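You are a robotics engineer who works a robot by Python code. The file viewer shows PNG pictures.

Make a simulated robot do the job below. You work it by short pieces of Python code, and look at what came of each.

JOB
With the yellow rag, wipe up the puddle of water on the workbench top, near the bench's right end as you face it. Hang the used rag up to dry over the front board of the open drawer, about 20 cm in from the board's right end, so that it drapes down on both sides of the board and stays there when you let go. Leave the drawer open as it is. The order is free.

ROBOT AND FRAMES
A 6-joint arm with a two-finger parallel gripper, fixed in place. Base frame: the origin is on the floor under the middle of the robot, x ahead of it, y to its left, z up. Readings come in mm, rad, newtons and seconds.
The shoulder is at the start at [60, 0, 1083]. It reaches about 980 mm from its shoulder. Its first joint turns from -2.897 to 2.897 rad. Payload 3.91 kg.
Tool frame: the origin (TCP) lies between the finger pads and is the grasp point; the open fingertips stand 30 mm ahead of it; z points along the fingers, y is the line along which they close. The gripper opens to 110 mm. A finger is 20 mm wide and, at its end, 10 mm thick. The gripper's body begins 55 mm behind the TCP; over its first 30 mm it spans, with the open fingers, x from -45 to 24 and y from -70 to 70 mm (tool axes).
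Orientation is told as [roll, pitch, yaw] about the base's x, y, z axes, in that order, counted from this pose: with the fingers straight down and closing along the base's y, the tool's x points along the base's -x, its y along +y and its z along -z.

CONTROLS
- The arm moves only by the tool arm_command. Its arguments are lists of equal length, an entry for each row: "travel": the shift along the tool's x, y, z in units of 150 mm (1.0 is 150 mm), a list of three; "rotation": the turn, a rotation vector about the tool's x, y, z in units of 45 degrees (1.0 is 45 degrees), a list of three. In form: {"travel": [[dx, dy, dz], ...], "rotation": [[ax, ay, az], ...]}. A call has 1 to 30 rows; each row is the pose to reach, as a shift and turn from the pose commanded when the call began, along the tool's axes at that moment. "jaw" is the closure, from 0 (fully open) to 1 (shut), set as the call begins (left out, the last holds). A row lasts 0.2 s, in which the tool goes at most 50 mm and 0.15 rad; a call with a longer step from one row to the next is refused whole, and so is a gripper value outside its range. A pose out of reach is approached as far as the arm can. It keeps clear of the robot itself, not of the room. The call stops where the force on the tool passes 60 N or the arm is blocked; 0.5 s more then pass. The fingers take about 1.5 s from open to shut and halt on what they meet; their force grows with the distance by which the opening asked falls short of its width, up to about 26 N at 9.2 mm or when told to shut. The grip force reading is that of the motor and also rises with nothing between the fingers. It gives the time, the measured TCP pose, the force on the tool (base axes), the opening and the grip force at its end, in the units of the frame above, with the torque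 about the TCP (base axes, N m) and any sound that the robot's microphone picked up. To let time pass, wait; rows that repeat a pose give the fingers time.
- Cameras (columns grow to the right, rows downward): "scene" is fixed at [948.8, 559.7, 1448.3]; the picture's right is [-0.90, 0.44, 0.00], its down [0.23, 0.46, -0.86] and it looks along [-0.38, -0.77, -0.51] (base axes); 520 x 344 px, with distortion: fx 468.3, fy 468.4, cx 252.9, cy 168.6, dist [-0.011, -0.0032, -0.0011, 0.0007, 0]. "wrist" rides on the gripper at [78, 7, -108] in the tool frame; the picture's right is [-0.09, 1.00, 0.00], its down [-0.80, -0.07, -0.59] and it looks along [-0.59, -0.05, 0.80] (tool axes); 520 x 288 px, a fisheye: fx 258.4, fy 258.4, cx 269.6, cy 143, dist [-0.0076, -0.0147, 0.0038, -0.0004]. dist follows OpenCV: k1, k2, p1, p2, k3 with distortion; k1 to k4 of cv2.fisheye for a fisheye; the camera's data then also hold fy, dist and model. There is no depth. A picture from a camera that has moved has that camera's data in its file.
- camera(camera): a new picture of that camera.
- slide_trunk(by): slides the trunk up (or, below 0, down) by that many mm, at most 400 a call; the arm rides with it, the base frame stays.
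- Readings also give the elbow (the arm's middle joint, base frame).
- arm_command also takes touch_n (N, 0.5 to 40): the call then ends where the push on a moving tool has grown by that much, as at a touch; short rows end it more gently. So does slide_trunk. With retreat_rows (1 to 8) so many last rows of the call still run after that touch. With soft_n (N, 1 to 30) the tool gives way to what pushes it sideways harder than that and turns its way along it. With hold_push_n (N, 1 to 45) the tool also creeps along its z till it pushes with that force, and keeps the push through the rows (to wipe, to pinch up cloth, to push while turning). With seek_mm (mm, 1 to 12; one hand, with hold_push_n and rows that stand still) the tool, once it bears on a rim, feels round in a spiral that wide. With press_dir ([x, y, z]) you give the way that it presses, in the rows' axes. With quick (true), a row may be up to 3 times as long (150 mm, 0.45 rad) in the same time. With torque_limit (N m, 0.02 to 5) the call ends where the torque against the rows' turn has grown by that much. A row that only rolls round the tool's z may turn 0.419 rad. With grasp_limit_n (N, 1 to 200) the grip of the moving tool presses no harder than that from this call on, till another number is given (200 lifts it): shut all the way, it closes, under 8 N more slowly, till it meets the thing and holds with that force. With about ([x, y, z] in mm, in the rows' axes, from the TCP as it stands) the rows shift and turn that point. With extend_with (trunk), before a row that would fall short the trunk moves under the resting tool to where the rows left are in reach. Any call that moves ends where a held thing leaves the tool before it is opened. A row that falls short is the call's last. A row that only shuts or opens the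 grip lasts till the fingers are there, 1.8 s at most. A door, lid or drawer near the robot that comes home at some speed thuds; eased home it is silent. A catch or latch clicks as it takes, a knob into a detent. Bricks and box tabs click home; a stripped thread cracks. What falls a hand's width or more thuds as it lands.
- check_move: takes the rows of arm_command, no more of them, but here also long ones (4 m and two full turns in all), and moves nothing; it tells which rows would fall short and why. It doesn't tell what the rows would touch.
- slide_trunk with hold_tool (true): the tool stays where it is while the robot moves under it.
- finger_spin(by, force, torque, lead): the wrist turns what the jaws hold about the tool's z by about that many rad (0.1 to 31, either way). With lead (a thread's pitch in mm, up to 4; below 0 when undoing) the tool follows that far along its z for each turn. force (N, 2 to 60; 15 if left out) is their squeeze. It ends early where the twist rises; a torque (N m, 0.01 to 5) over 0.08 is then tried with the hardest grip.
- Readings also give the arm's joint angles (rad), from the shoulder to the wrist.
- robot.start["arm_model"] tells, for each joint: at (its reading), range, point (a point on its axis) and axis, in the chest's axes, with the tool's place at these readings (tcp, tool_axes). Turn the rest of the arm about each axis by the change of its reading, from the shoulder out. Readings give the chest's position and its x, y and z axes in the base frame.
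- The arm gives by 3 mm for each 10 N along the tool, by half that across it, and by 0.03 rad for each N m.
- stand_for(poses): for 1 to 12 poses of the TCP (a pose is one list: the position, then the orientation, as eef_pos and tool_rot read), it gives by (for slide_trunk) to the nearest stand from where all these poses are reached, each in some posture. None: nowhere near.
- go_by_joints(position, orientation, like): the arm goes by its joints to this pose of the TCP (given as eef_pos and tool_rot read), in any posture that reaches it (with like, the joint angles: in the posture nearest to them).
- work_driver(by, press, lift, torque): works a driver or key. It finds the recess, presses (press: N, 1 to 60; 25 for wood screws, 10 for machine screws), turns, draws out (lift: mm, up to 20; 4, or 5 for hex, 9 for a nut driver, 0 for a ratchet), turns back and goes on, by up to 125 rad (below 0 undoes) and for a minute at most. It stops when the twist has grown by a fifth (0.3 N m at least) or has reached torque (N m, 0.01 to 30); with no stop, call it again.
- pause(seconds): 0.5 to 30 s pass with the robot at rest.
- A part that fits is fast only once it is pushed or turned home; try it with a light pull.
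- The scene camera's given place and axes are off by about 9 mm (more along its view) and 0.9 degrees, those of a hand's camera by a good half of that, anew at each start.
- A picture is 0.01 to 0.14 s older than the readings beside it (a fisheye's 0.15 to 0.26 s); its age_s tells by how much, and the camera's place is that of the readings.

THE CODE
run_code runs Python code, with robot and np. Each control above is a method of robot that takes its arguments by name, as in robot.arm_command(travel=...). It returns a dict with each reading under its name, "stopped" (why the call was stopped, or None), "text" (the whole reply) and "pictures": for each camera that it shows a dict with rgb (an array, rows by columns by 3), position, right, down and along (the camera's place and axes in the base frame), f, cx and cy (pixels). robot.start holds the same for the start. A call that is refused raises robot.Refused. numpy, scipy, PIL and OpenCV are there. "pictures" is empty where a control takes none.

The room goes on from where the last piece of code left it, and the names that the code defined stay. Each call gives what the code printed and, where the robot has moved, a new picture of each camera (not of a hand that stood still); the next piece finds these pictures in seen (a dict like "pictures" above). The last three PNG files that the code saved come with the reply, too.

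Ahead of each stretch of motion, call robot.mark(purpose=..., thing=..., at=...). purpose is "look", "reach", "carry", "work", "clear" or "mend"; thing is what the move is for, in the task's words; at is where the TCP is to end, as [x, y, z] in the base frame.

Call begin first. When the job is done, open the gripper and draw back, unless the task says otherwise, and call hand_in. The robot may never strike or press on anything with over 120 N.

Request:
begin()

```text
The code runs in /workdir/runs/start0.
clock: 0.0
eef_pos: [424.4, -191.0, 1138.9]
tool_rot: [0.0, -0.002, 0.0]
force: [-0.4, -0.5, 0.8]
moment: [0.01, -0.01, -0.01]
gripper_width: 110.0
grasp_force: 0.0
joint angles: [0.485, 0.066, 0.0, 1.977, 0.0, 1.098, -0.485]
elbow: [117.3, -28.5, 1479.0]
trunk travel left (down, up): [-508.0, 102.0]
chest position: [0.5, 0.7, 1082.9]
chest axes: [[1.0, 0.0002, -0.0001], [-0.0002, 1.0, 0.0], [0.0001, 0.0, 1.0]]
at 0 s; pictures: scene, wrist
```

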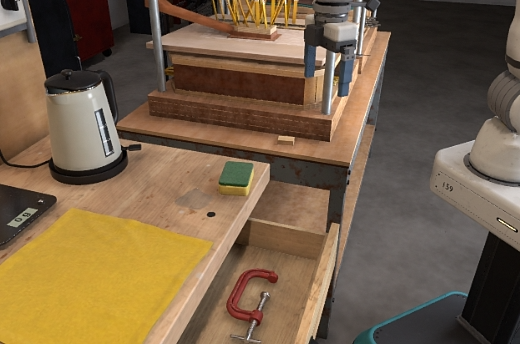

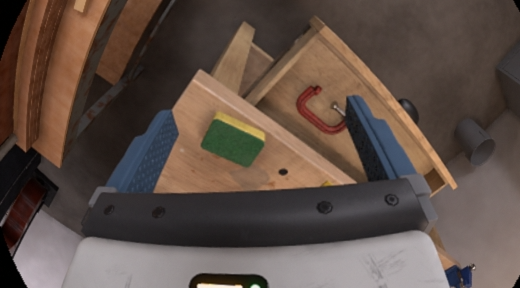

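```python
import cv2
from PIL import Image
print({k:v for k,v in robot.start.items() if k not in('pictures','text')})
P0=robot.start['pictures']
for k,p in P0.items():
    print(k,{a:b for a,b in p.items() if a!='rgb'})
    Image.fromarray(p['rgb']).resize((p['rgb'].shape[1]*3,p['rgb'].shape[0]*3),Image.BICUBIC).save(k+'0.png')
```

```text
{'stopped': None, 'clock': 0.0, 'eef_pos': [424.4, -191.0, 1138.9], 'tool_rot': [0.0, -0.002, 0.0], 'force': [-0.4, -0.5, 0.8], 'moment': [0.01, -0.01, -0.01], 'gripper_width': 110.0, 'grasp_force': 0.0, 'joint angles': [0.485, 0.066, 0.0, 1.977, 0.0, 1.098, -0.485], 'elbow': [117.3, -28.5, 1479.0], 'trunk travel left (down, up)': [-508.0, 102.0], 'chest position': [0.5, 0.7, 1082.9], 'chest axes': [[1.0, 0.0002, -0.0001], [-0.0002, 1.0, 0.0], [0.0001, 0.0, 1.0]], 'arm_model': {'at': [0.4845, 0.06702, 0.0, 1.97693, 0.0, 1.09781, -0.48468], 'range': [[-2.86234, 2.86234], [-1.46608, 2.05949], [0.0, 0.0], [0.03491, 2.56563], [-2.86234, 2.86234], [-2.00713, 2.00713], [-3.00197, 3.00197]], 'point': [[59.9, 0.0, -159.8], [59.9, 0.0, 0.2], [67.0, -3.7, 119.9], [117.0, -30.0, 396.7], [225.5, -87.1, 376.5], [423.7, -191.5, 261.8], [423.7, -191.5, 191.8]], 'axis': [[0.0001, 0.0, -1.0], [0.4657, 0.8849, 0.0], [0.0, 0.0, 0.0], [0.4657, 0.8849, 0.0], [0.7878, -0.4146, -0.4555], [0.4657, 0.8849, 0.0], [0.0, 0.0, -1.0]], 'slides': [False, False, False, False, False, False, False], 'tcp': [423.7, -191.5, 56.8], 'tool_axes': [[-1.0, -0.0003, 0.0], [-0.0003, 1.0, 0.0], [0.0, 0.0, -1.0]]}}
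scene {'position': array([ 948.8,  559.7, 1448.3]), 'right': array([-0.8976,  0.4409,  0.    ]), 'down': array([ 0.2256,  0.4592, -0.8592]), 'along': array([-0.3788, -0.7712, -0.5116]), 'f': 468.3, 'cx': 252.9, 'cy': 168.6, 'fy': 468.4, 'dist': array([-0.011 , -0.0032, -0.0011,  0.0007,  0.    ]), 'model': 'radial', 'age_s': 0.027}
wrist {'position': array([ 344.6, -185.9, 1247.7]), 'right': array([8.770e-02, 9.962e-01, 4.000e-04]), 'down': array([ 0.8006, -0.0708,  0.5951]), 'along': array([ 0.5928, -0.0519, -0.8037]), 'f': 258.4, 'cx': 269.6, 'cy': 143.0, 'fy': 258.4, 'dist': array([-0.0076, -0.0147,  0.0038, -0.0004]), 'model': 'fisheye', 'age_s': 0.187}
at 0 s; pictures: scene0.png, wrist0.png
```

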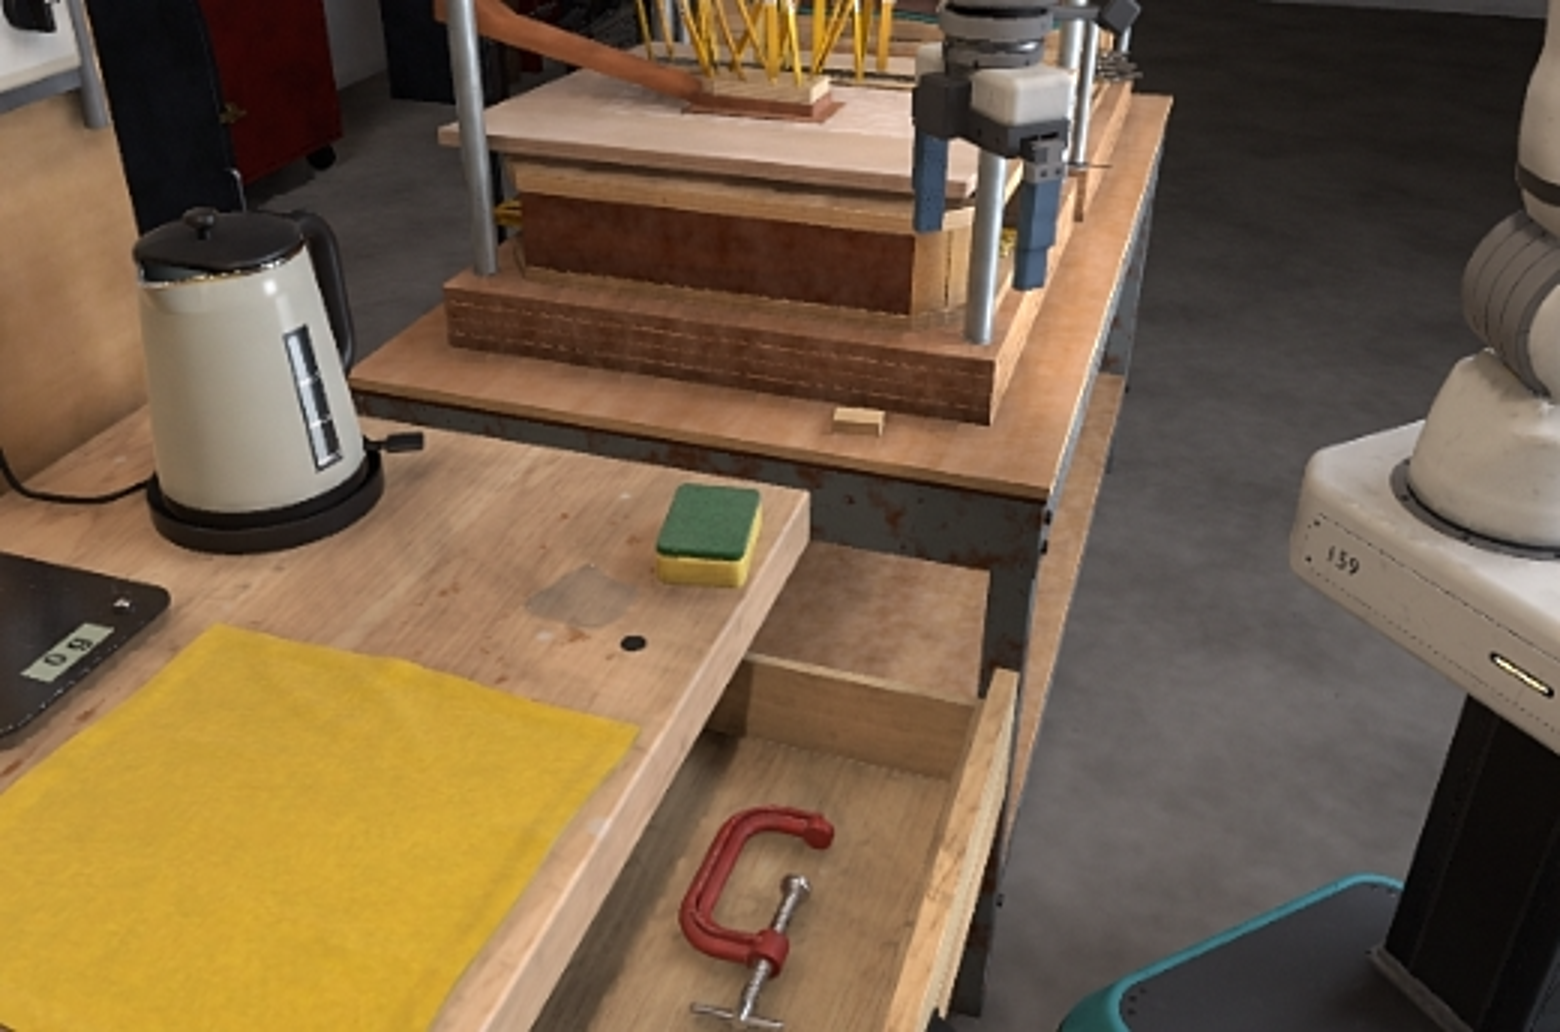

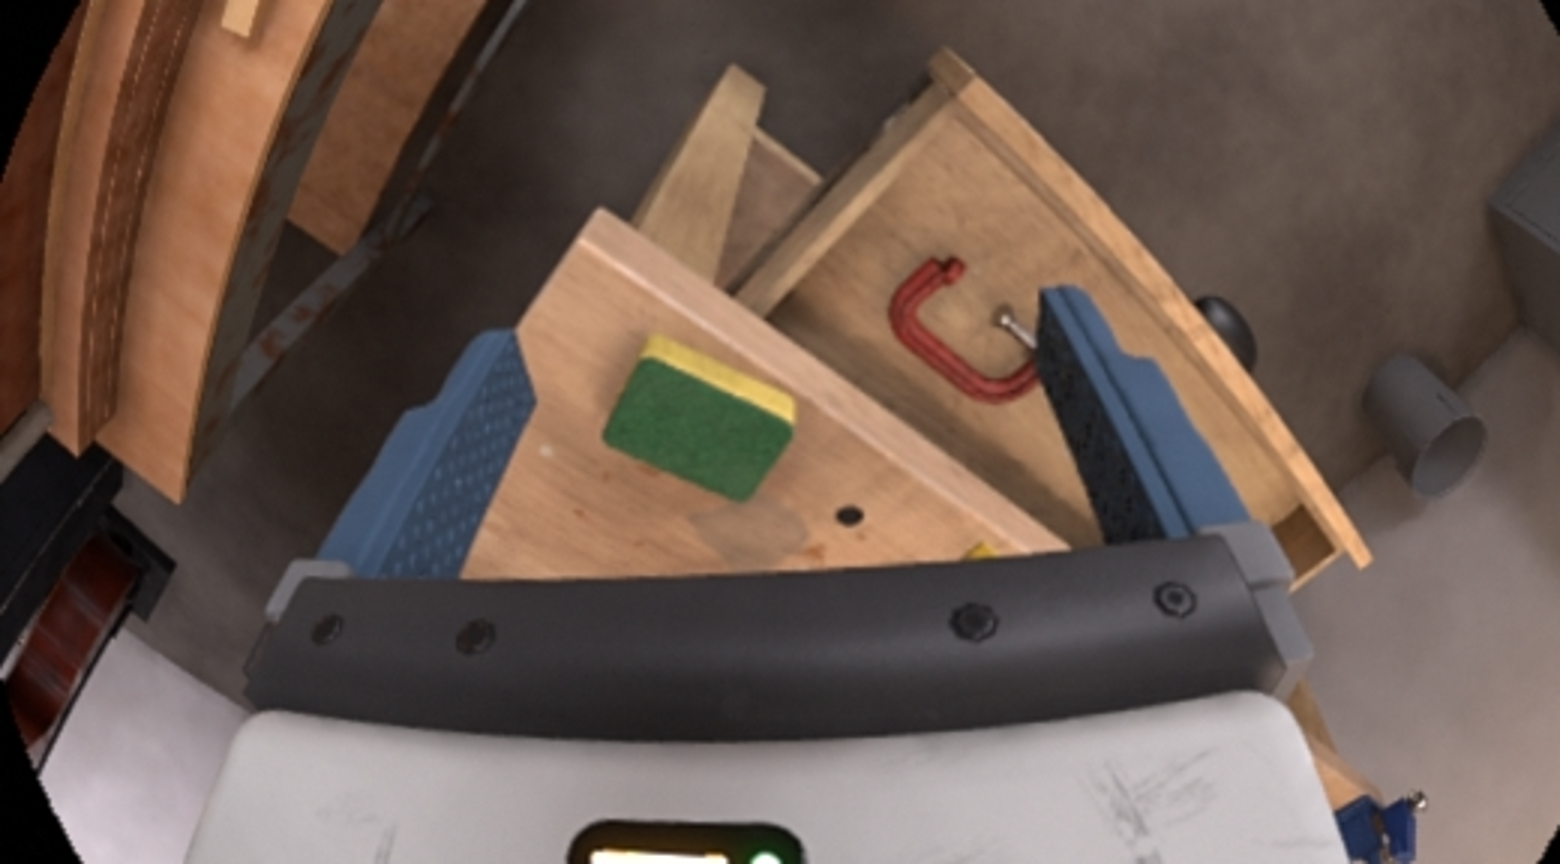

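```python
def ray(p,u,v):
    K=np.array([[p['f'],0,p['cx']],[0,p['fy'],p['cy']],[0,0,1.]])
    pt=np.array([[[u,v]]],float)
    if p['model']=='fisheye':
        xd=(u-p['cx'])/p['f'];yd=(v-p['cy'])/p['fy'];td=np.hypot(xd,yd);k=p['dist'];t=td
        for i in range(20):
            f=t*(1+k[0]*t**2+k[1]*t**4+k[2]*t**6+k[3]*t**8)-td
            t-=f/(1+3*k[0]*t**2+5*k[1]*t**4+7*k[2]*t**6+9*k[3]*t**8)
        s=np.sin(t)/max(td,1e-9); c=np.array([xd*s,yd*s,np.cos(t)])
    else:
        x,y=cv2.undistortPoints(pt,K,np.array(p['dist']))[0,0]; c=np.array([x,y,1])
    d=c[0]*p['right']+c[1]*p['down']+c[2]*p['along']
    return np.array(p['position'],float),d/np.linalg.norm(d)
def proj(p,X):
    d=np.array(X,float)-p['position']; c=np.array([d@p['right'],d@p['down'],d@p['along']])
    if p['model']=='fisheye':
        r=np.hypot(c[0],c[1]);t=np.arctan2(r,c[2]);k=p['dist'];td=t*(1+k[0]*t**2+k[1]*t**4+k[2]*t**6+k[3]*t**8)
        return np.array([p['cx']+p['f']*td*c[0]/r,p['cy']+p['fy']*td*c[1]/r])
    K=np.array([[p['f'],0,p['cx']],[0,p['fy'],p['cy']],[0,0,1.]])
    return cv2.projectPoints(c[None],np.zeros(3),np.zeros(3),K,np.array(p['dist']))[0][0,0]
def tri(*rs):
    A=np.zeros((3,3));b=np.zeros(3)
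    for o,d in rs:
        M=np.eye(3)-np.outer(d,d);A+=M;b+=M@o
    X=np.linalg.solve(A,b)
    return X,[float(np.linalg.norm(np.cross(X-o,d))) for o,d in rs]
def onz(p,u,v,z):
    o,d=ray(p,u,v);return o+d*(z-o[2])/d[2]
def s3(u,v,k=3): return ((u+.5)/k-.5,(v+.5)/k-.5)
np.set_printoptions(precision=1,suppress=True)
S0,W0=P0['scene'],P0['wrist']
for n,a,b in [('corner',(808,491),(582,240)),('cornerlow',(808,541),(601,207)),('dot',(633,643),(849,516)),('rag',(640,730),(985,542)),('puddle',(583,597),(750,535)),('white',(626,496),(546,451)),('clampball',(796,884),(1003,318)),('clampend',(820,830),(950,268)),('frontR out',(1020,672),(971,76)),('frontR in',(995,668),(956,95))]:
    X,e=tri(ray(S0,*s3(*a)),ray(W0,*s3(*b)));print(n,X,np.round(e,1))
def crop(p,box,k,name):
    im=Image.fromarray(p['rgb']).crop(box);im=im.resize((im.width*k,im.height*k),Image.BICUBIC);im.save(name)
crop(S0,(230,190,370,344),7,'a.png');crop(W0,(230,0,470,200),6,'b.png');crop(S0,(150,145,280,260),9,'c.png')
```

```text
corner [ 480.  -314.7  876. ] [4.9 4.9]
cornerlow [ 479.  -315.9  827. ] [5.3 5.3]
dot [ 684.9 -186.7  875.2] [6.1 6.1]
rag [716.7 -95.5 877.4] [6.1 6.1]
puddle [ 696.3 -253.5  875.9] [5.5 5.5]
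white [ 615.2 -373.2  876.6] [5.1 5.1]
clampball [624.6 -58.4 733.9] [6.9 6.9]
clampend [582.6 -99.8 730.3] [6. 6.]
frontR out [421.2 -98.8 818.3] [7.7 7.7]
frontR in [ 433.6 -109.1  818.9] [5.5 5.5]
at 0 s; pictures: a.png, b.png, c.png
```

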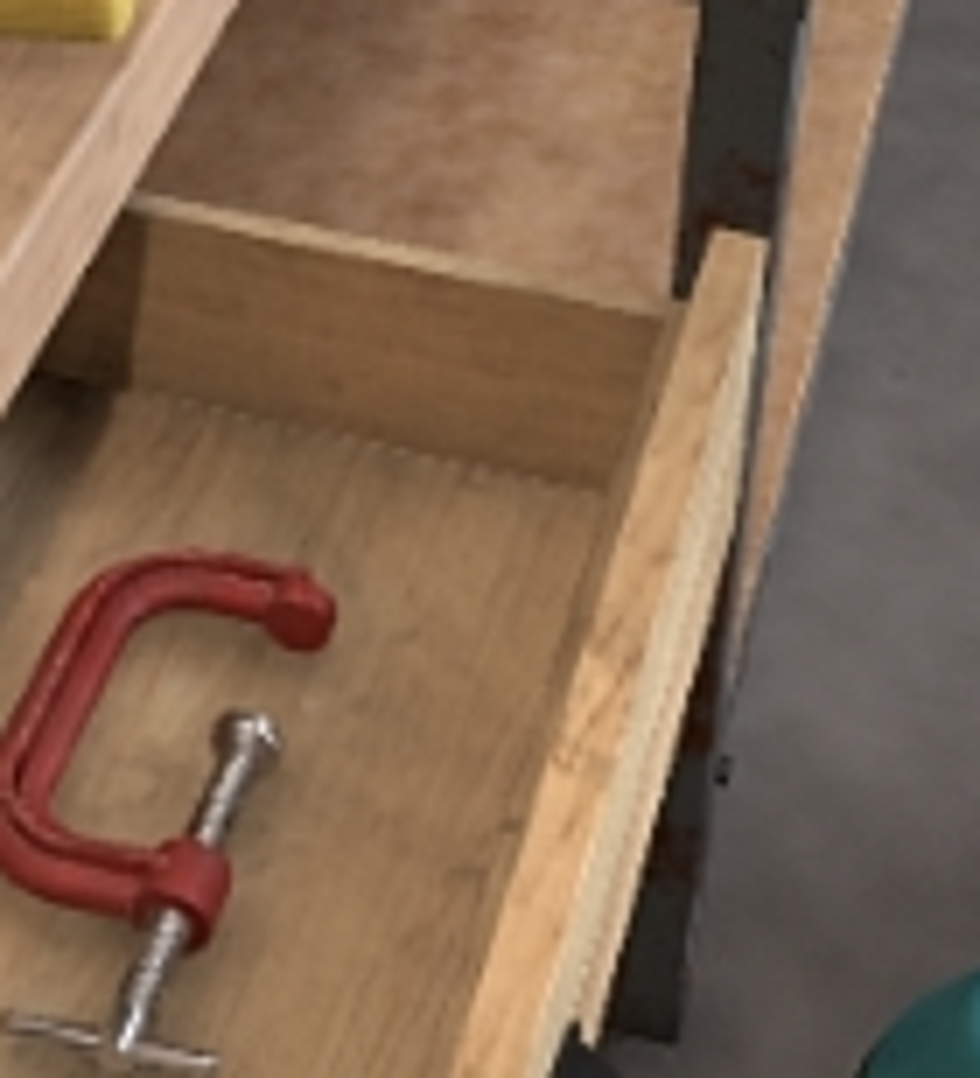

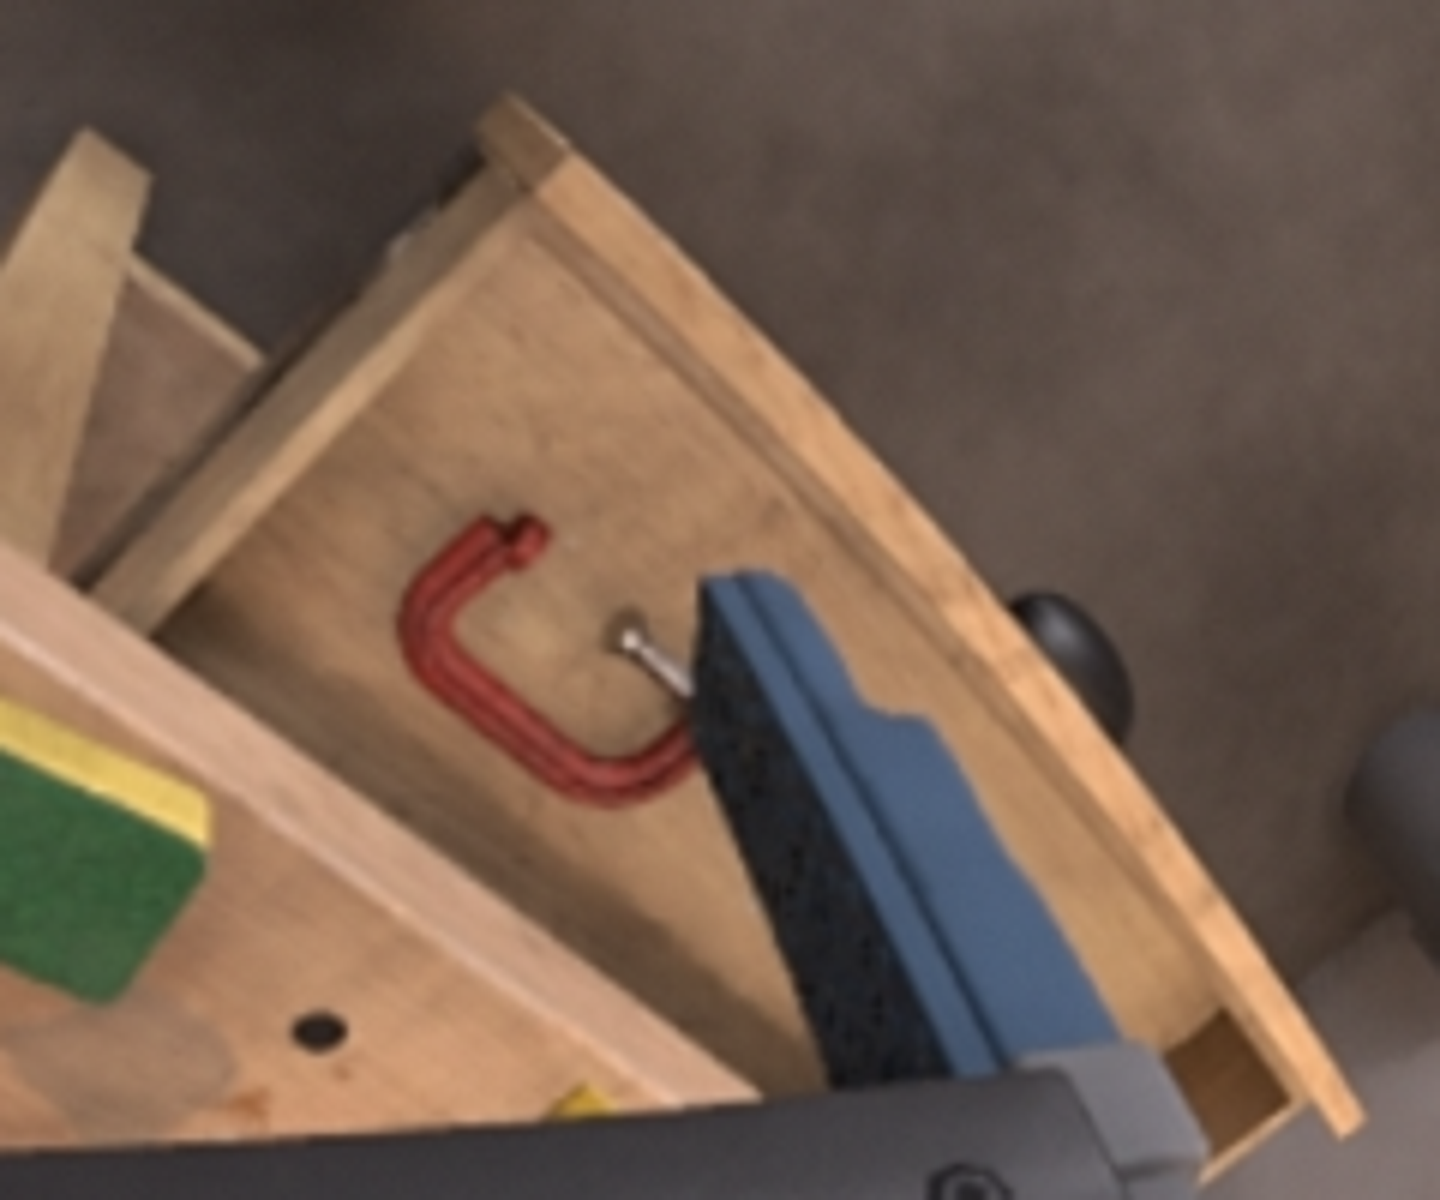

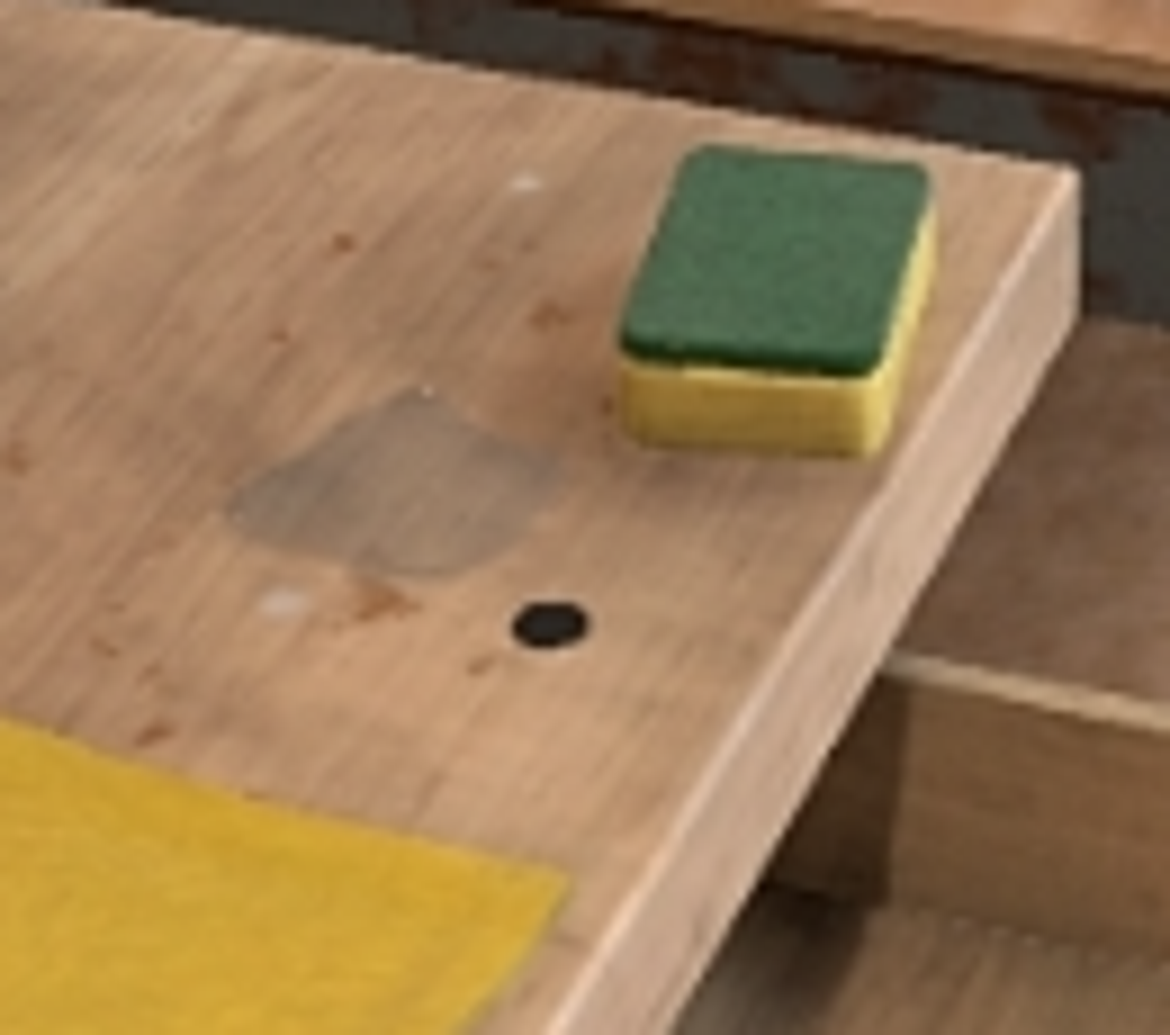

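```python
def projN(p,X):
    d=X-p['position']; c=np.stack([d@p['right'],d@p['down'],d@p['along']],-1)
    k=p['dist']
    if p['model']=='fisheye':
        r=np.hypot(c[...,0],c[...,1])+1e-9;t=np.arctan2(r,c[...,2]);td=t*(1+k[0]*t**2+k[1]*t**4+k[2]*t**6+k[3]*t**8)
        return p['cx']+p['f']*td*c[...,0]/r,p['cy']+p['fy']*td*c[...,1]/r
    x=c[...,0]/c[...,2];y=c[...,1]/c[...,2];r2=x*x+y*y;g=1+k[0]*r2+k[1]*r2*r2
    return p['cx']+p['f']*(x*g+2*k[2]*x*y+k[3]*(r2+2*x*x)),p['cy']+p['fy']*(y*g+k[2]*(r2+2*y*y)+2*k[3]*x*y)
def ortho(p,z,name,xr=(350,1250),yr=(-600,400),s=1.2,grid=100):
    xs=np.arange(xr[1],xr[0],-1/s);ys=np.arange(yr[1],yr[0],-1/s)
    X,Y=np.meshgrid(xs,ys,indexing='ij');u,v=projN(p,np.stack([X,Y,X*0+z],-1))
    im=cv2.remap(p['rgb'],u.astype('f4'),v.astype('f4'),cv2.INTER_CUBIC)
    if grid:
      for x in range(int(np.ceil(xr[0]/grid))*grid,xr[1],grid):
        r=int((xr[1]-x)*s);im[min(r,im.shape[0]-1),::3]=(0,255,255);cv2.putText(im,str(x),(2,r-2),0,.45,(0,255,255))
      for y in range(int(np.ceil(yr[0]/grid))*grid,yr[1],grid):
        c=int((yr[1]-y)*s);im[::3,min(c,im.shape[1]-1)]=(0,255,255);cv2.putText(im,str(y),(c+2,12),0,.45,(0,255,255))
    if name: Image.fromarray(im).save(name)
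    return im
ortho(S0,876,'a.png');ortho(W0,876,'b.png');ortho(W0,818,'c.png')
for n,a in [('rag1',(640,730)),('rag2',(217,623)),('rage1',(0,797)),('rage2',(430,1030)),('edge',(470,1030)),('corner',(808,491))]: print(n,onz(S0,*s3(*a),876))
```

```text
rag1 [713.6 -89.9 876. ]
rag2 [ 936.7 -327.6  876. ]
rage1 [1078.4 -199.3  876. ]
rage2 [891.8  76.3 876. ]
edge [874.1  84.9 876. ]
corner [ 478.8 -308.2  876. ]
at 0 s; pictures: a.png, b.png, c.png
```

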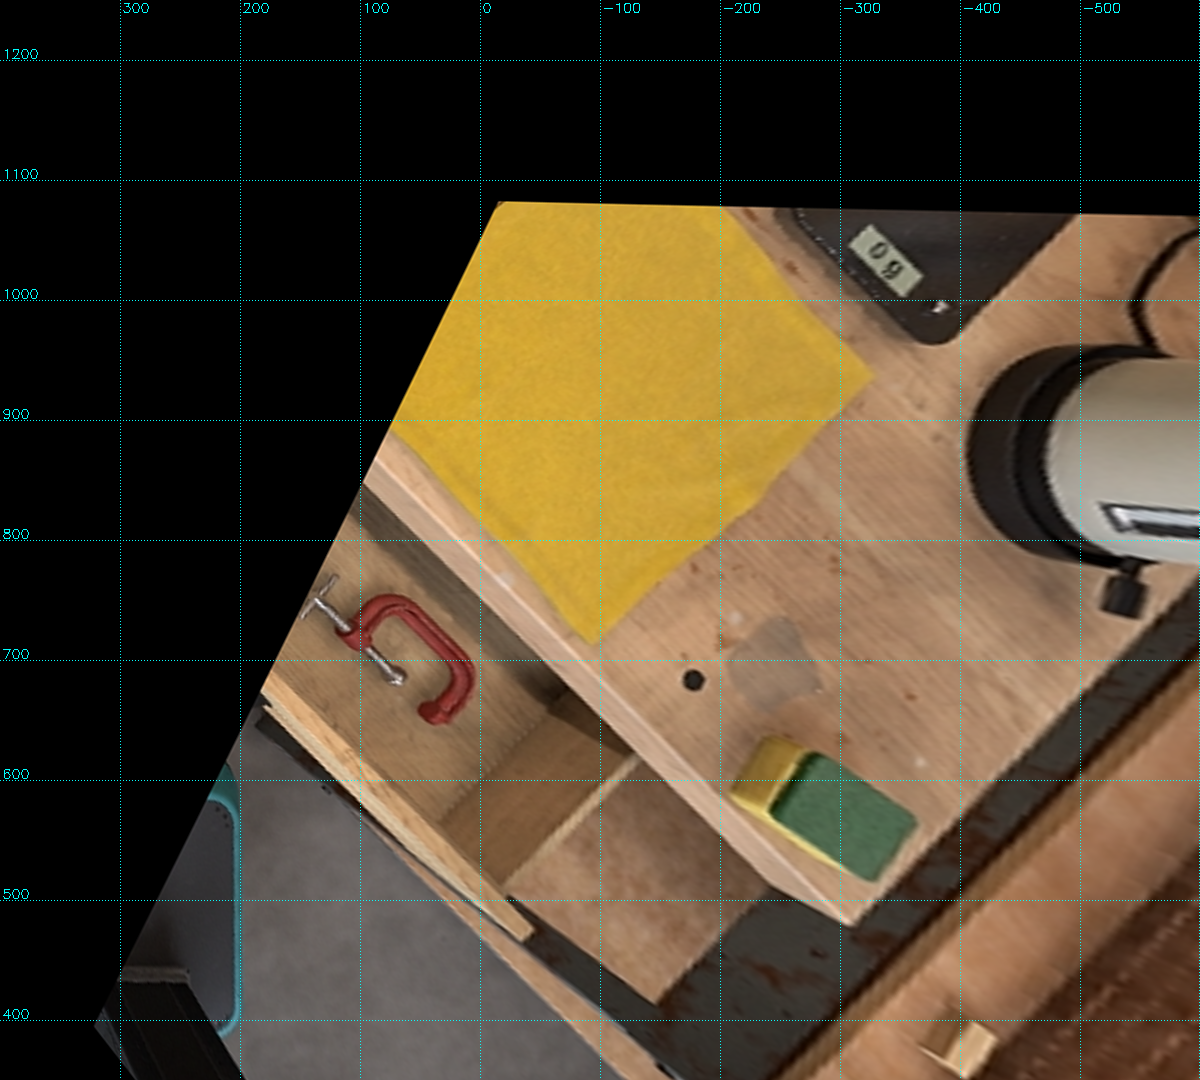

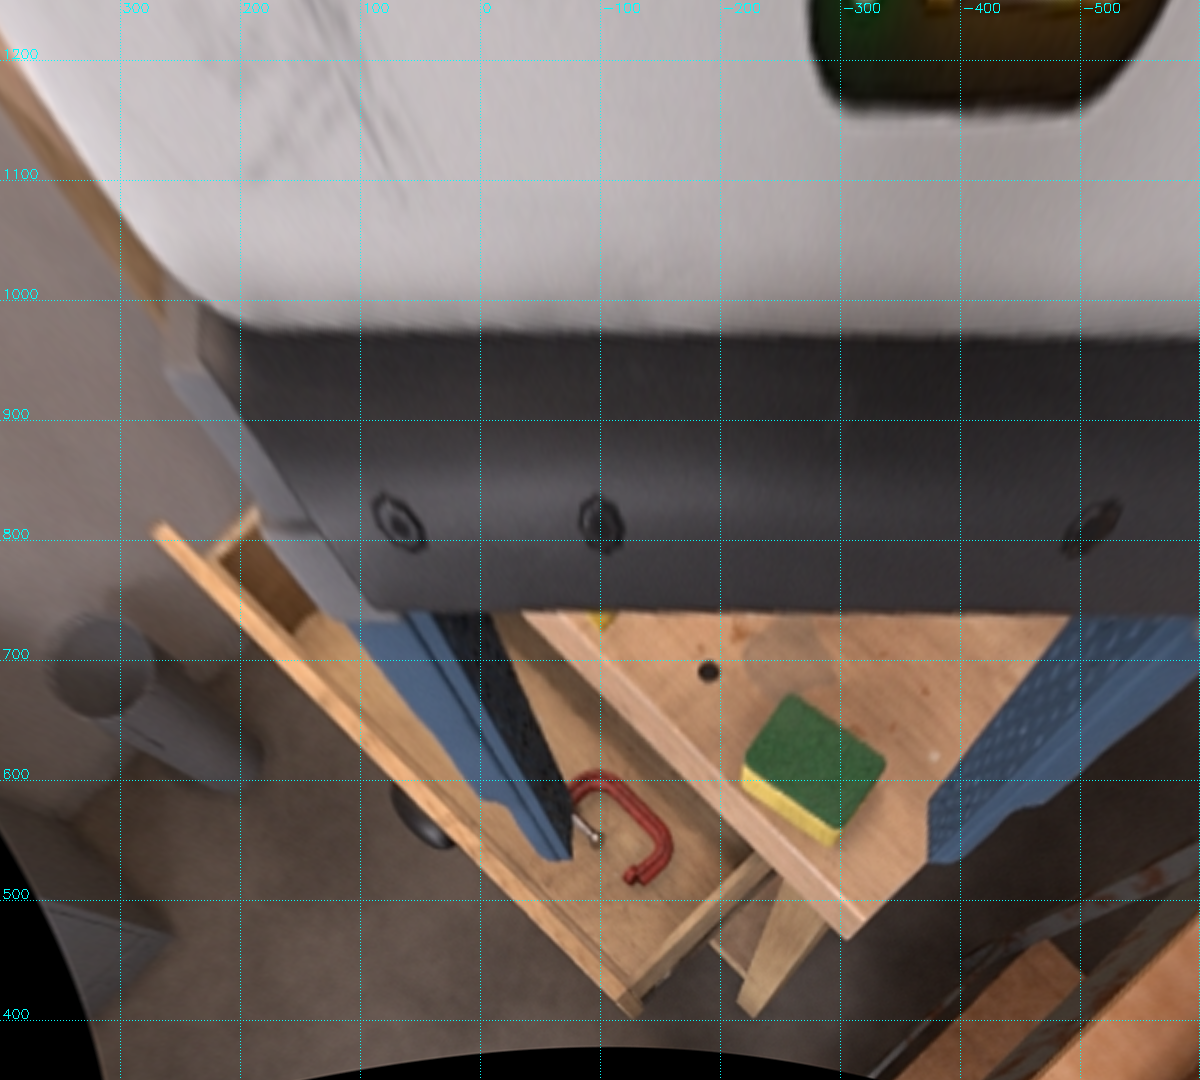

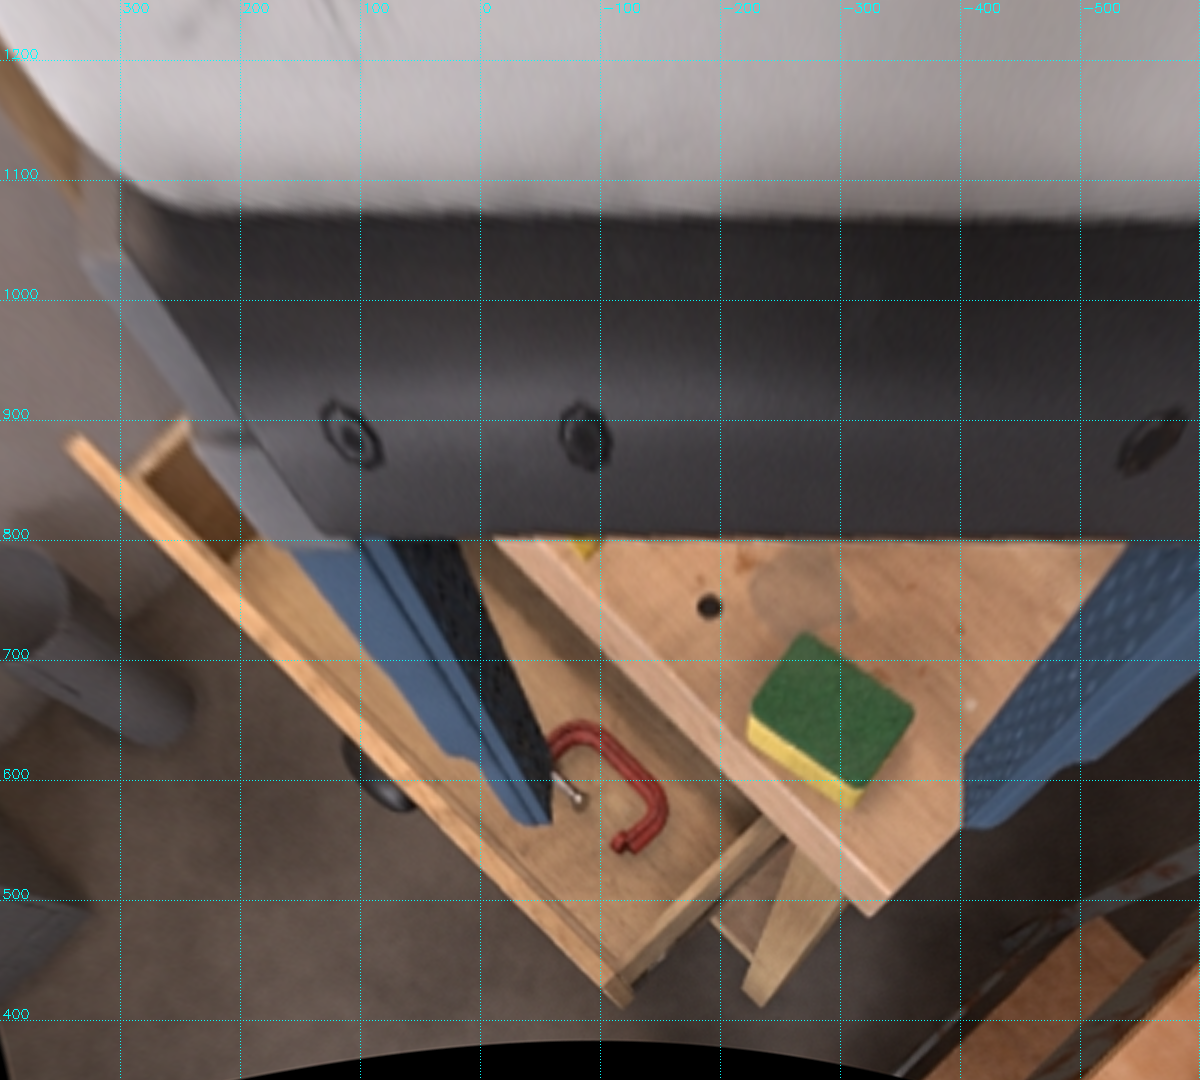

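```python
from scipy.spatial.transform import Rotation as Ro, Slerp
R0=np.diag([-1.,1,-1])
A=np.array([1,1,0])/2**.5;B=np.array([1,-1,0])/2**.5;Z=np.array([0,0,1.]);O=np.array([480,-314.,0])
def ab(a,b,z): return O+a*A+b*B+z*Z
def toab(X): X=np.array(X,float);return np.array([(X-O)@A,(X-O)@B,X[2]])
def Rof(rpy): return Ro.from_euler('xyz',rpy).as_matrix()@R0
def rpy(R): return Ro.from_matrix(R@R0.T).as_euler('xyz')
def Ryt(yaw,tilt=0,roll=0): return Rof(np.radians([roll,-tilt,yaw]))
last=robot.start
def cur(): return np.array(last['eef_pos'],float),Rof(last['tool_rot'])
def tcp(tip,R): return np.array(tip)-30*R[:,2]
def tip(): p,R=cur();return p+30*R[:,2]
def rows(poses,frm=None):
    p,R=frm or cur()
    return dict(travel=[(R.T@(q-p)/150).tolist() for q,_ in poses],rotation=[(Ro.from_matrix(R.T@Q).as_rotvec()/(np.pi/4)).tolist() for _,Q in poses])
def path(wps,v=42,w=.125,smooth=.12,ease=True,frm=None):
    from scipy.ndimage import gaussian_filter1d
    wps=[frm or cur()]+list(wps)
    P=np.array([q for q,_ in wps]);Rs=Ro.from_matrix([Q for _,Q in wps])
    d=np.maximum(np.linalg.norm(np.diff(P,axis=0),axis=1)/v,(Rs[:-1].inv()*Rs[1:]).magnitude()/w)+1e-6
    s=np.r_[0,np.cumsum(d)];N=400;t=np.linspace(0,s[-1],N)
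    PP=np.stack([np.interp(t,s,P[:,i]) for i in range(3)],1)
    if smooth and len(wps)>2:
        ext=np.r_[2*PP[0]-PP[:0:-1],PP,2*PP[-1]-PP[-2::-1]]
        PP=gaussian_filter1d(ext,N*smooth/(len(wps)-1),axis=0)[N-1:2*N-1]
    n=int(np.ceil(s[-1]))+(2 if ease else 0)
    wt=np.ones(n)
    if ease and n>=4: wt[[0,-1]]=.35;wt[[1,-2]]=.75
    u=np.minimum(np.cumsum(wt)/wt.sum()*s[-1],s[-1]);sl=Slerp(s,Rs)
    return [(np.array([np.interp(x,t,PP[:,i]) for i in range(3)]),sl(x).as_matrix()) for x in u]
def rep(r):
    global last;last=r
    print('stop',r['stopped'],'| t',r['clock'],'tcp',r['eef_pos'],'rot',r['tool_rot'],'tip ab',toab(tip()),'F',r['force'],'w',r['gripper_width'],'gf',r['grasp_force'],'q',r['joint angles'])
    return r
def go(poses,frm=None,**k): return rep(robot.arm_command(**rows(poses,frm),**k))
for n,a in [('rag1',(640,730)),('ragmid',(410,662)),('ragmid2',(480,688)),('rag2',(217,623))]: print(n,toab(onz(S0,*s3(*a),876)+[2,-6,0]))
c9=lambda u,v:(150+(u+.5)/9-.5,145+(v+.5)/9-.5)
for a in [(225,510),(330,430),(420,385),(480,425),(565,465),(520,540),(430,578),(320,560)]: print('pud',toab(onz(S0,*c9(*a),876)+[2,-6,0]))
for a in [(622,440),(880,458)]: print('spongebase',toab(onz(S0,*c9(*a),876)+[2,-6,0]))
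for a in [(615,345),(885,362),(932,162),(690,142)]: print('spongetop',toab(onz(S0,*c9(*a),906)+[2,-6,0]))
for b,tl in [(165,0),(165,15),(165,20),(165,25),(150,15)]:
    R=Ryt(-45,tl);g=tcp(ab(375,b,874),R)
    print(b,tl,g,robot.check_move(**rows([(g+[0,0,80],R),(g,R)]))['text'])
```

```text
rag1 [320.8  12.4 876. ]
ragmid [305.9 186.4 876. ]
ragmid2 [315.6 128.3 876. ]
rag2 [310.5 338.2 876. ]
pud [220.1 144.4 876. ]
pud [181.  135.7 876. ]
pud [155.4 123.4 876. ]
pud [167.  101.9 876. ]
pud [176.4  75.3 876. ]
pud [208.8  73.  876. ]
pud [229.6  86.6 876. ]
pud [231.3 114.  876. ]
spongebase [161.9  66.4 876. ]
spongebase [148.9   4.3 876. ]
spongetop [165.8  65.4 906. ]
spongetop [152.    1.8 906. ]
spongetop [ 58.5  21.8 906. ]
spongetop [ 68.9  84.5 906. ]
165 0 [ 861.8 -165.5  904. ] would fall short: row 1, 2 (row 1: the arm is stretched; short by 59.0 mm and 0.105 rad; no clear posture reaches the last pose from here; it does with the tool turned by [0.0, -0.524, 0.0] rad about the base axes; with extend_with the robot looks for a place from which the rows are in reach)
165 15 [ 856.3 -160.   903. ] every row is in reach
165 20 [ 854.6 -158.3  902.2] every row is in reach
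165 25 [ 852.9 -156.5  901.2] every row is in reach
150 15 [ 845.7 -149.4  903. ] every row is in reach
at 0 s; pictures: scene, wrist
```

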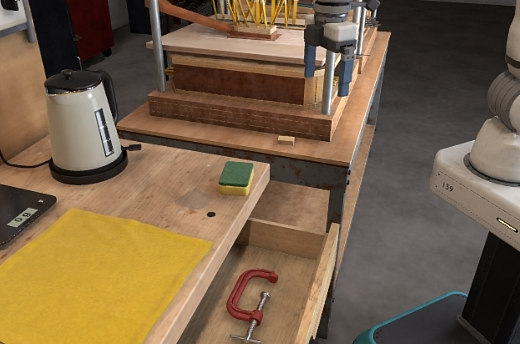

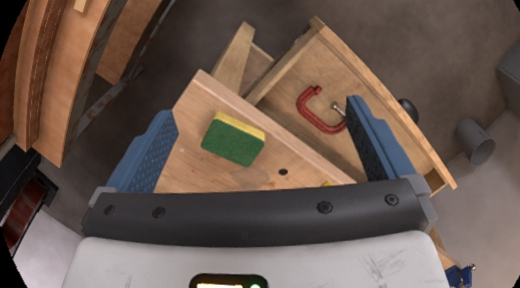

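```python
Rg=Ryt(-45,20)
pre=tcp(ab(368,150,876+45),Rg)
robot.mark(purpose='reach',thing='yellow rag',at=tcp(ab(368,165,878),Rg).tolist())
mid=tcp(ab(345,105,1010),Ryt(-40,18))
ps=path([(mid,Ryt(-40,18)),(pre,Rg)],smooth=.25)
print(len(ps),robot.check_move(**rows(ps))['text'])
r=go(ps,jaw=1-70/110)
```

```text
14 every row is in reach
stop None | t 3.3 tcp [838.6, -152.3, 949.9] rot [-0.007, -0.35, -0.784] tip ab [367.7 149.5 921.7] F [-0.1, 0.0, 0.8] w 69.7 gf 0.1 q [0.138, 1.105, 0.0, 0.803, -0.258, 0.97, 0.764]
at 3 s; pictures: scene, wrist
```

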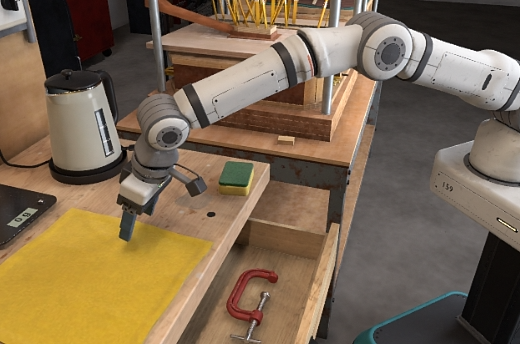

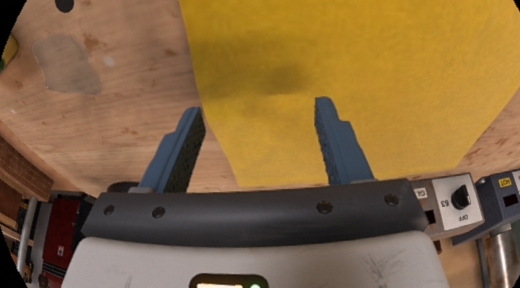

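```python
S1,W1=seen['scene'],seen['wrist']
def oab(p,z,name,ar=(0,700),br=(-100,450),s=1.8,grid=50):
    bs=np.arange(br[1],br[0],-1/s);as_=np.arange(ar[1],ar[0],-1/s)
    Bb,Aa=np.meshgrid(bs,as_,indexing='ij');X=O+Aa[...,None]*A+Bb[...,None]*B+z*Z
    u,v=projN(p,X);im=cv2.remap(p['rgb'],u.astype('f4'),v.astype('f4'),cv2.INTER_CUBIC)
    if grid:
      for x in range(int(np.ceil(br[0]/grid))*grid,br[1],grid):
        r=int((br[1]-x)*s);im[min(r,im.shape[0]-1),::5]=(0,255,255);cv2.putText(im,str(x),(2,r-2),0,.45,(0,255,255))
      for y in range(int(np.ceil(ar[0]/grid))*grid,ar[1],grid):
        c=int((ar[1]-y)*s);im[::5,min(c,im.shape[1]-1)]=(0,255,255);cv2.putText(im,str(y),(c+2,12),0,.45,(0,255,255))
    if name: Image.fromarray(im).save(name)
    return im
oab(W1,876,'a.png');crop(W1,(0,0,520,288),3,'b.png');crop(S1,(80,170,260,290),7,'c.png')
print(tri(ray(W0,*s3(849,516)),ray(W1,64.5,4.5)),toab(tri(ray(W0,*s3(849,516)),ray(W1,64.5,4.5))[0]))
p,R=cur()
for sy in(-1,1):
  for sx in (-1,1): print(sy,sx,(proj(S1,p+R@[10*sx,45*sy,30])-[80,170]+.5)*7,(proj(W1,p+R@[10*sx,35*sy,30])+.5)*3)
```

```text
(array([ 688. , -190.2,  878.6]), [0.3093659741836068, 0.30936597418356876]) [234.6  59.6 878.6]
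-1 -1 [417.7 256.4] [659.4 397.7]
-1 1 [481.  289.7] [640.8 316.6]
1 -1 [233.2 453.4] [984.3 373.7]
1 1 [301.5 490. ] [987.2 289.5]
at 3 s; pictures: a.png, b.png, c.png
```

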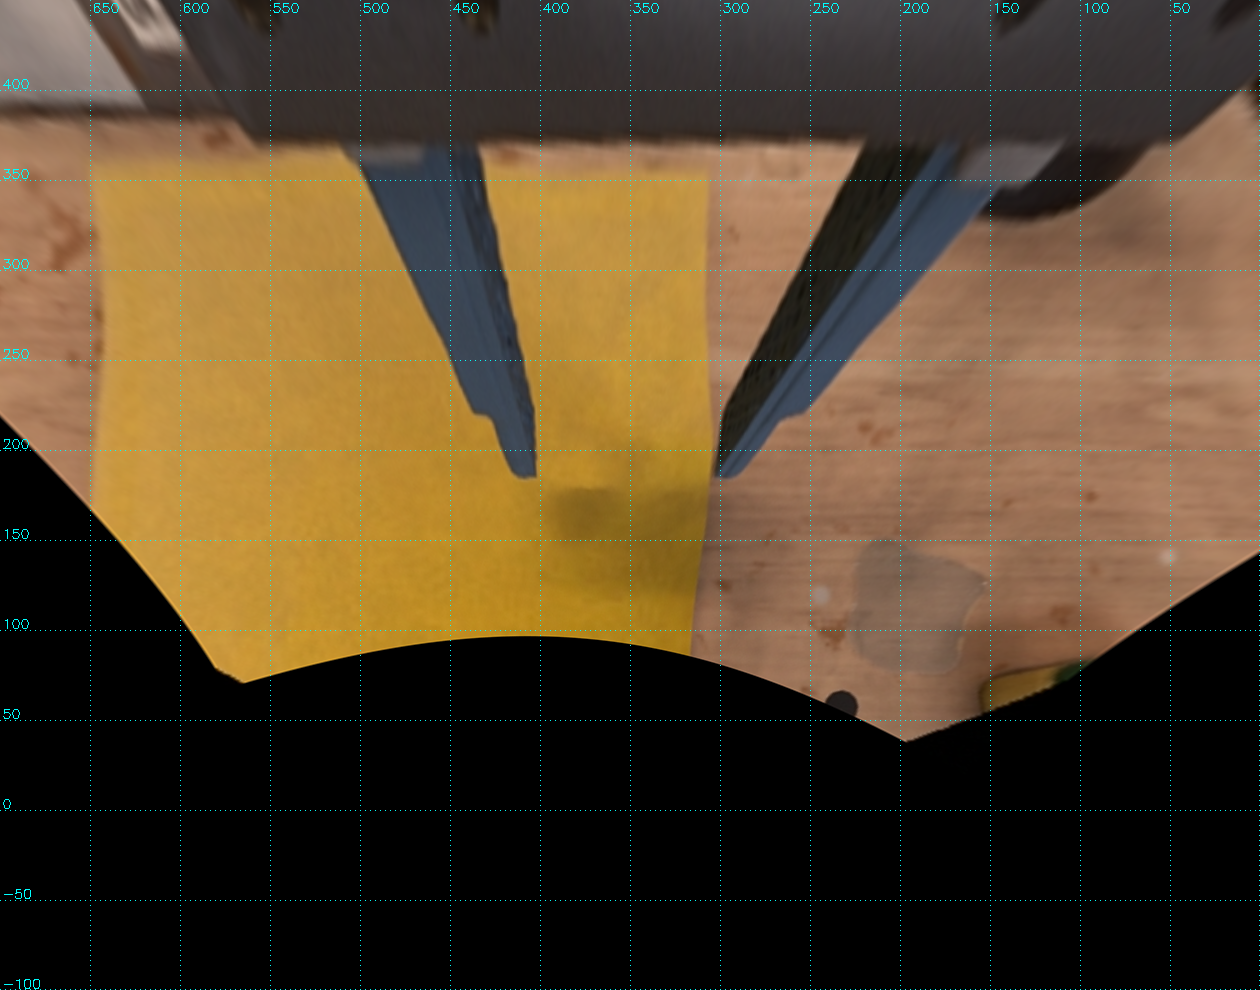

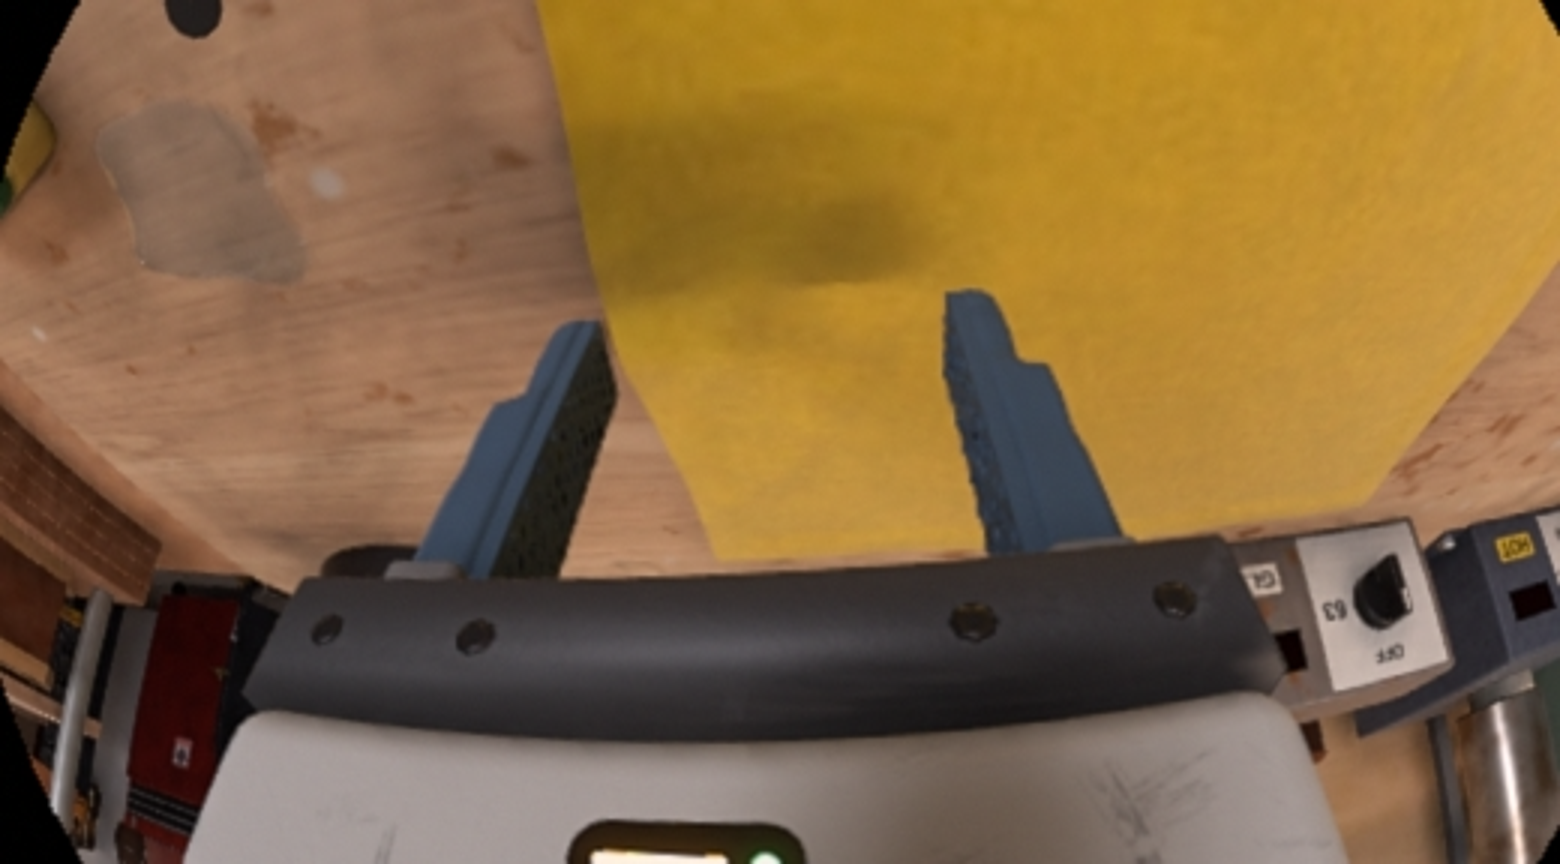

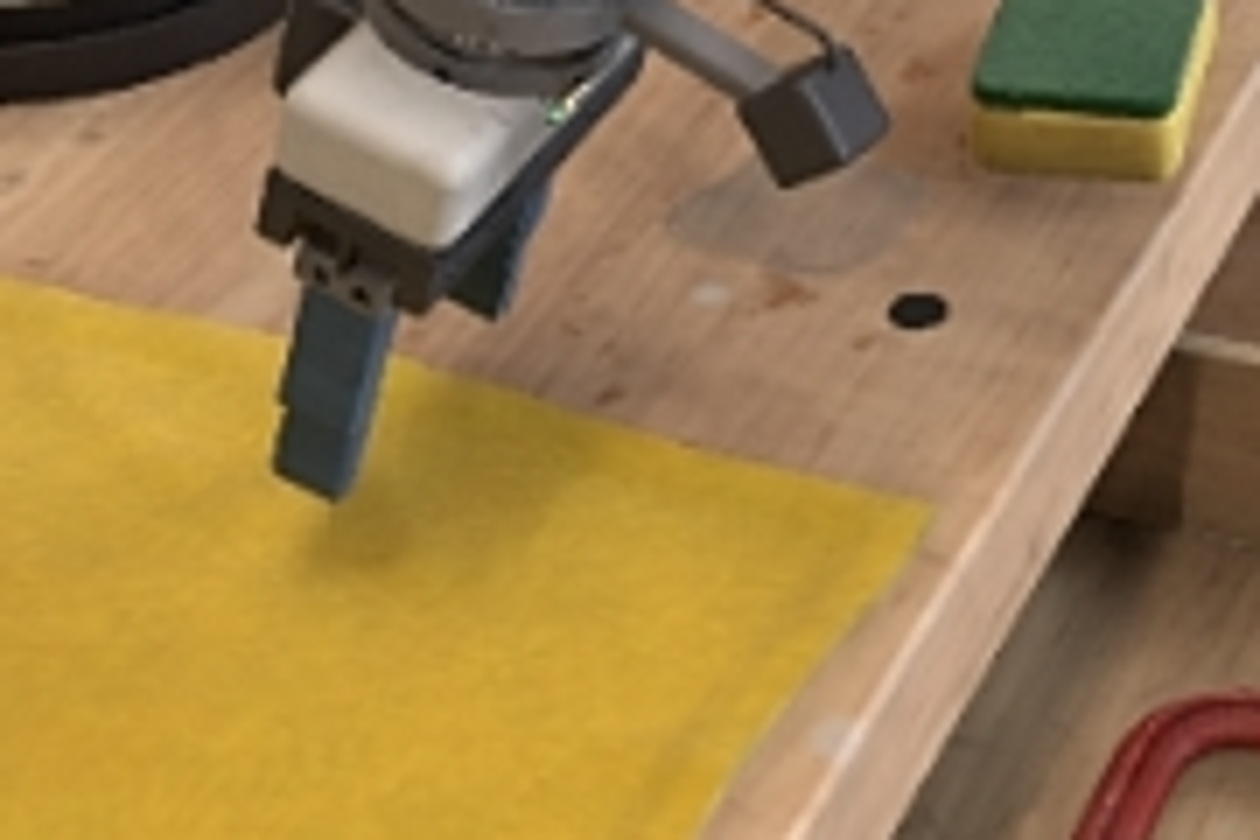

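```python
robot.mark(purpose='reach',thing='yellow rag',at=tcp(ab(367,170,880),Rg).tolist())
ps=[(tcp(ab(367,b,z),Rg),Rg) for b,z in [(156,915),(162,907),(167,900),(170,894),(170,890),(170,887),(170,884),(170,881.5),(170,879),(170,876.5),(170,874),(170,871.5),(170,869)]]
r=go(ps,touch_n=4)
```

```text
stop stopped in row 8: the force on the tool changed by as much as was asked; the commanded pose now lies on the row's line, as far along as the tool got | t 6.1 tcp [851.5, -168.2, 914.6] rot [0.002, -0.347, -0.787] tip ab [365.8 169.8 886.4] F [-0.3, -0.1, 2.3] w 69.7 gf 0.0 q [0.159, 1.218, 0.0, 0.665, -0.239, 0.986, 0.733]
at 6 s; pictures: scene, wrist
```

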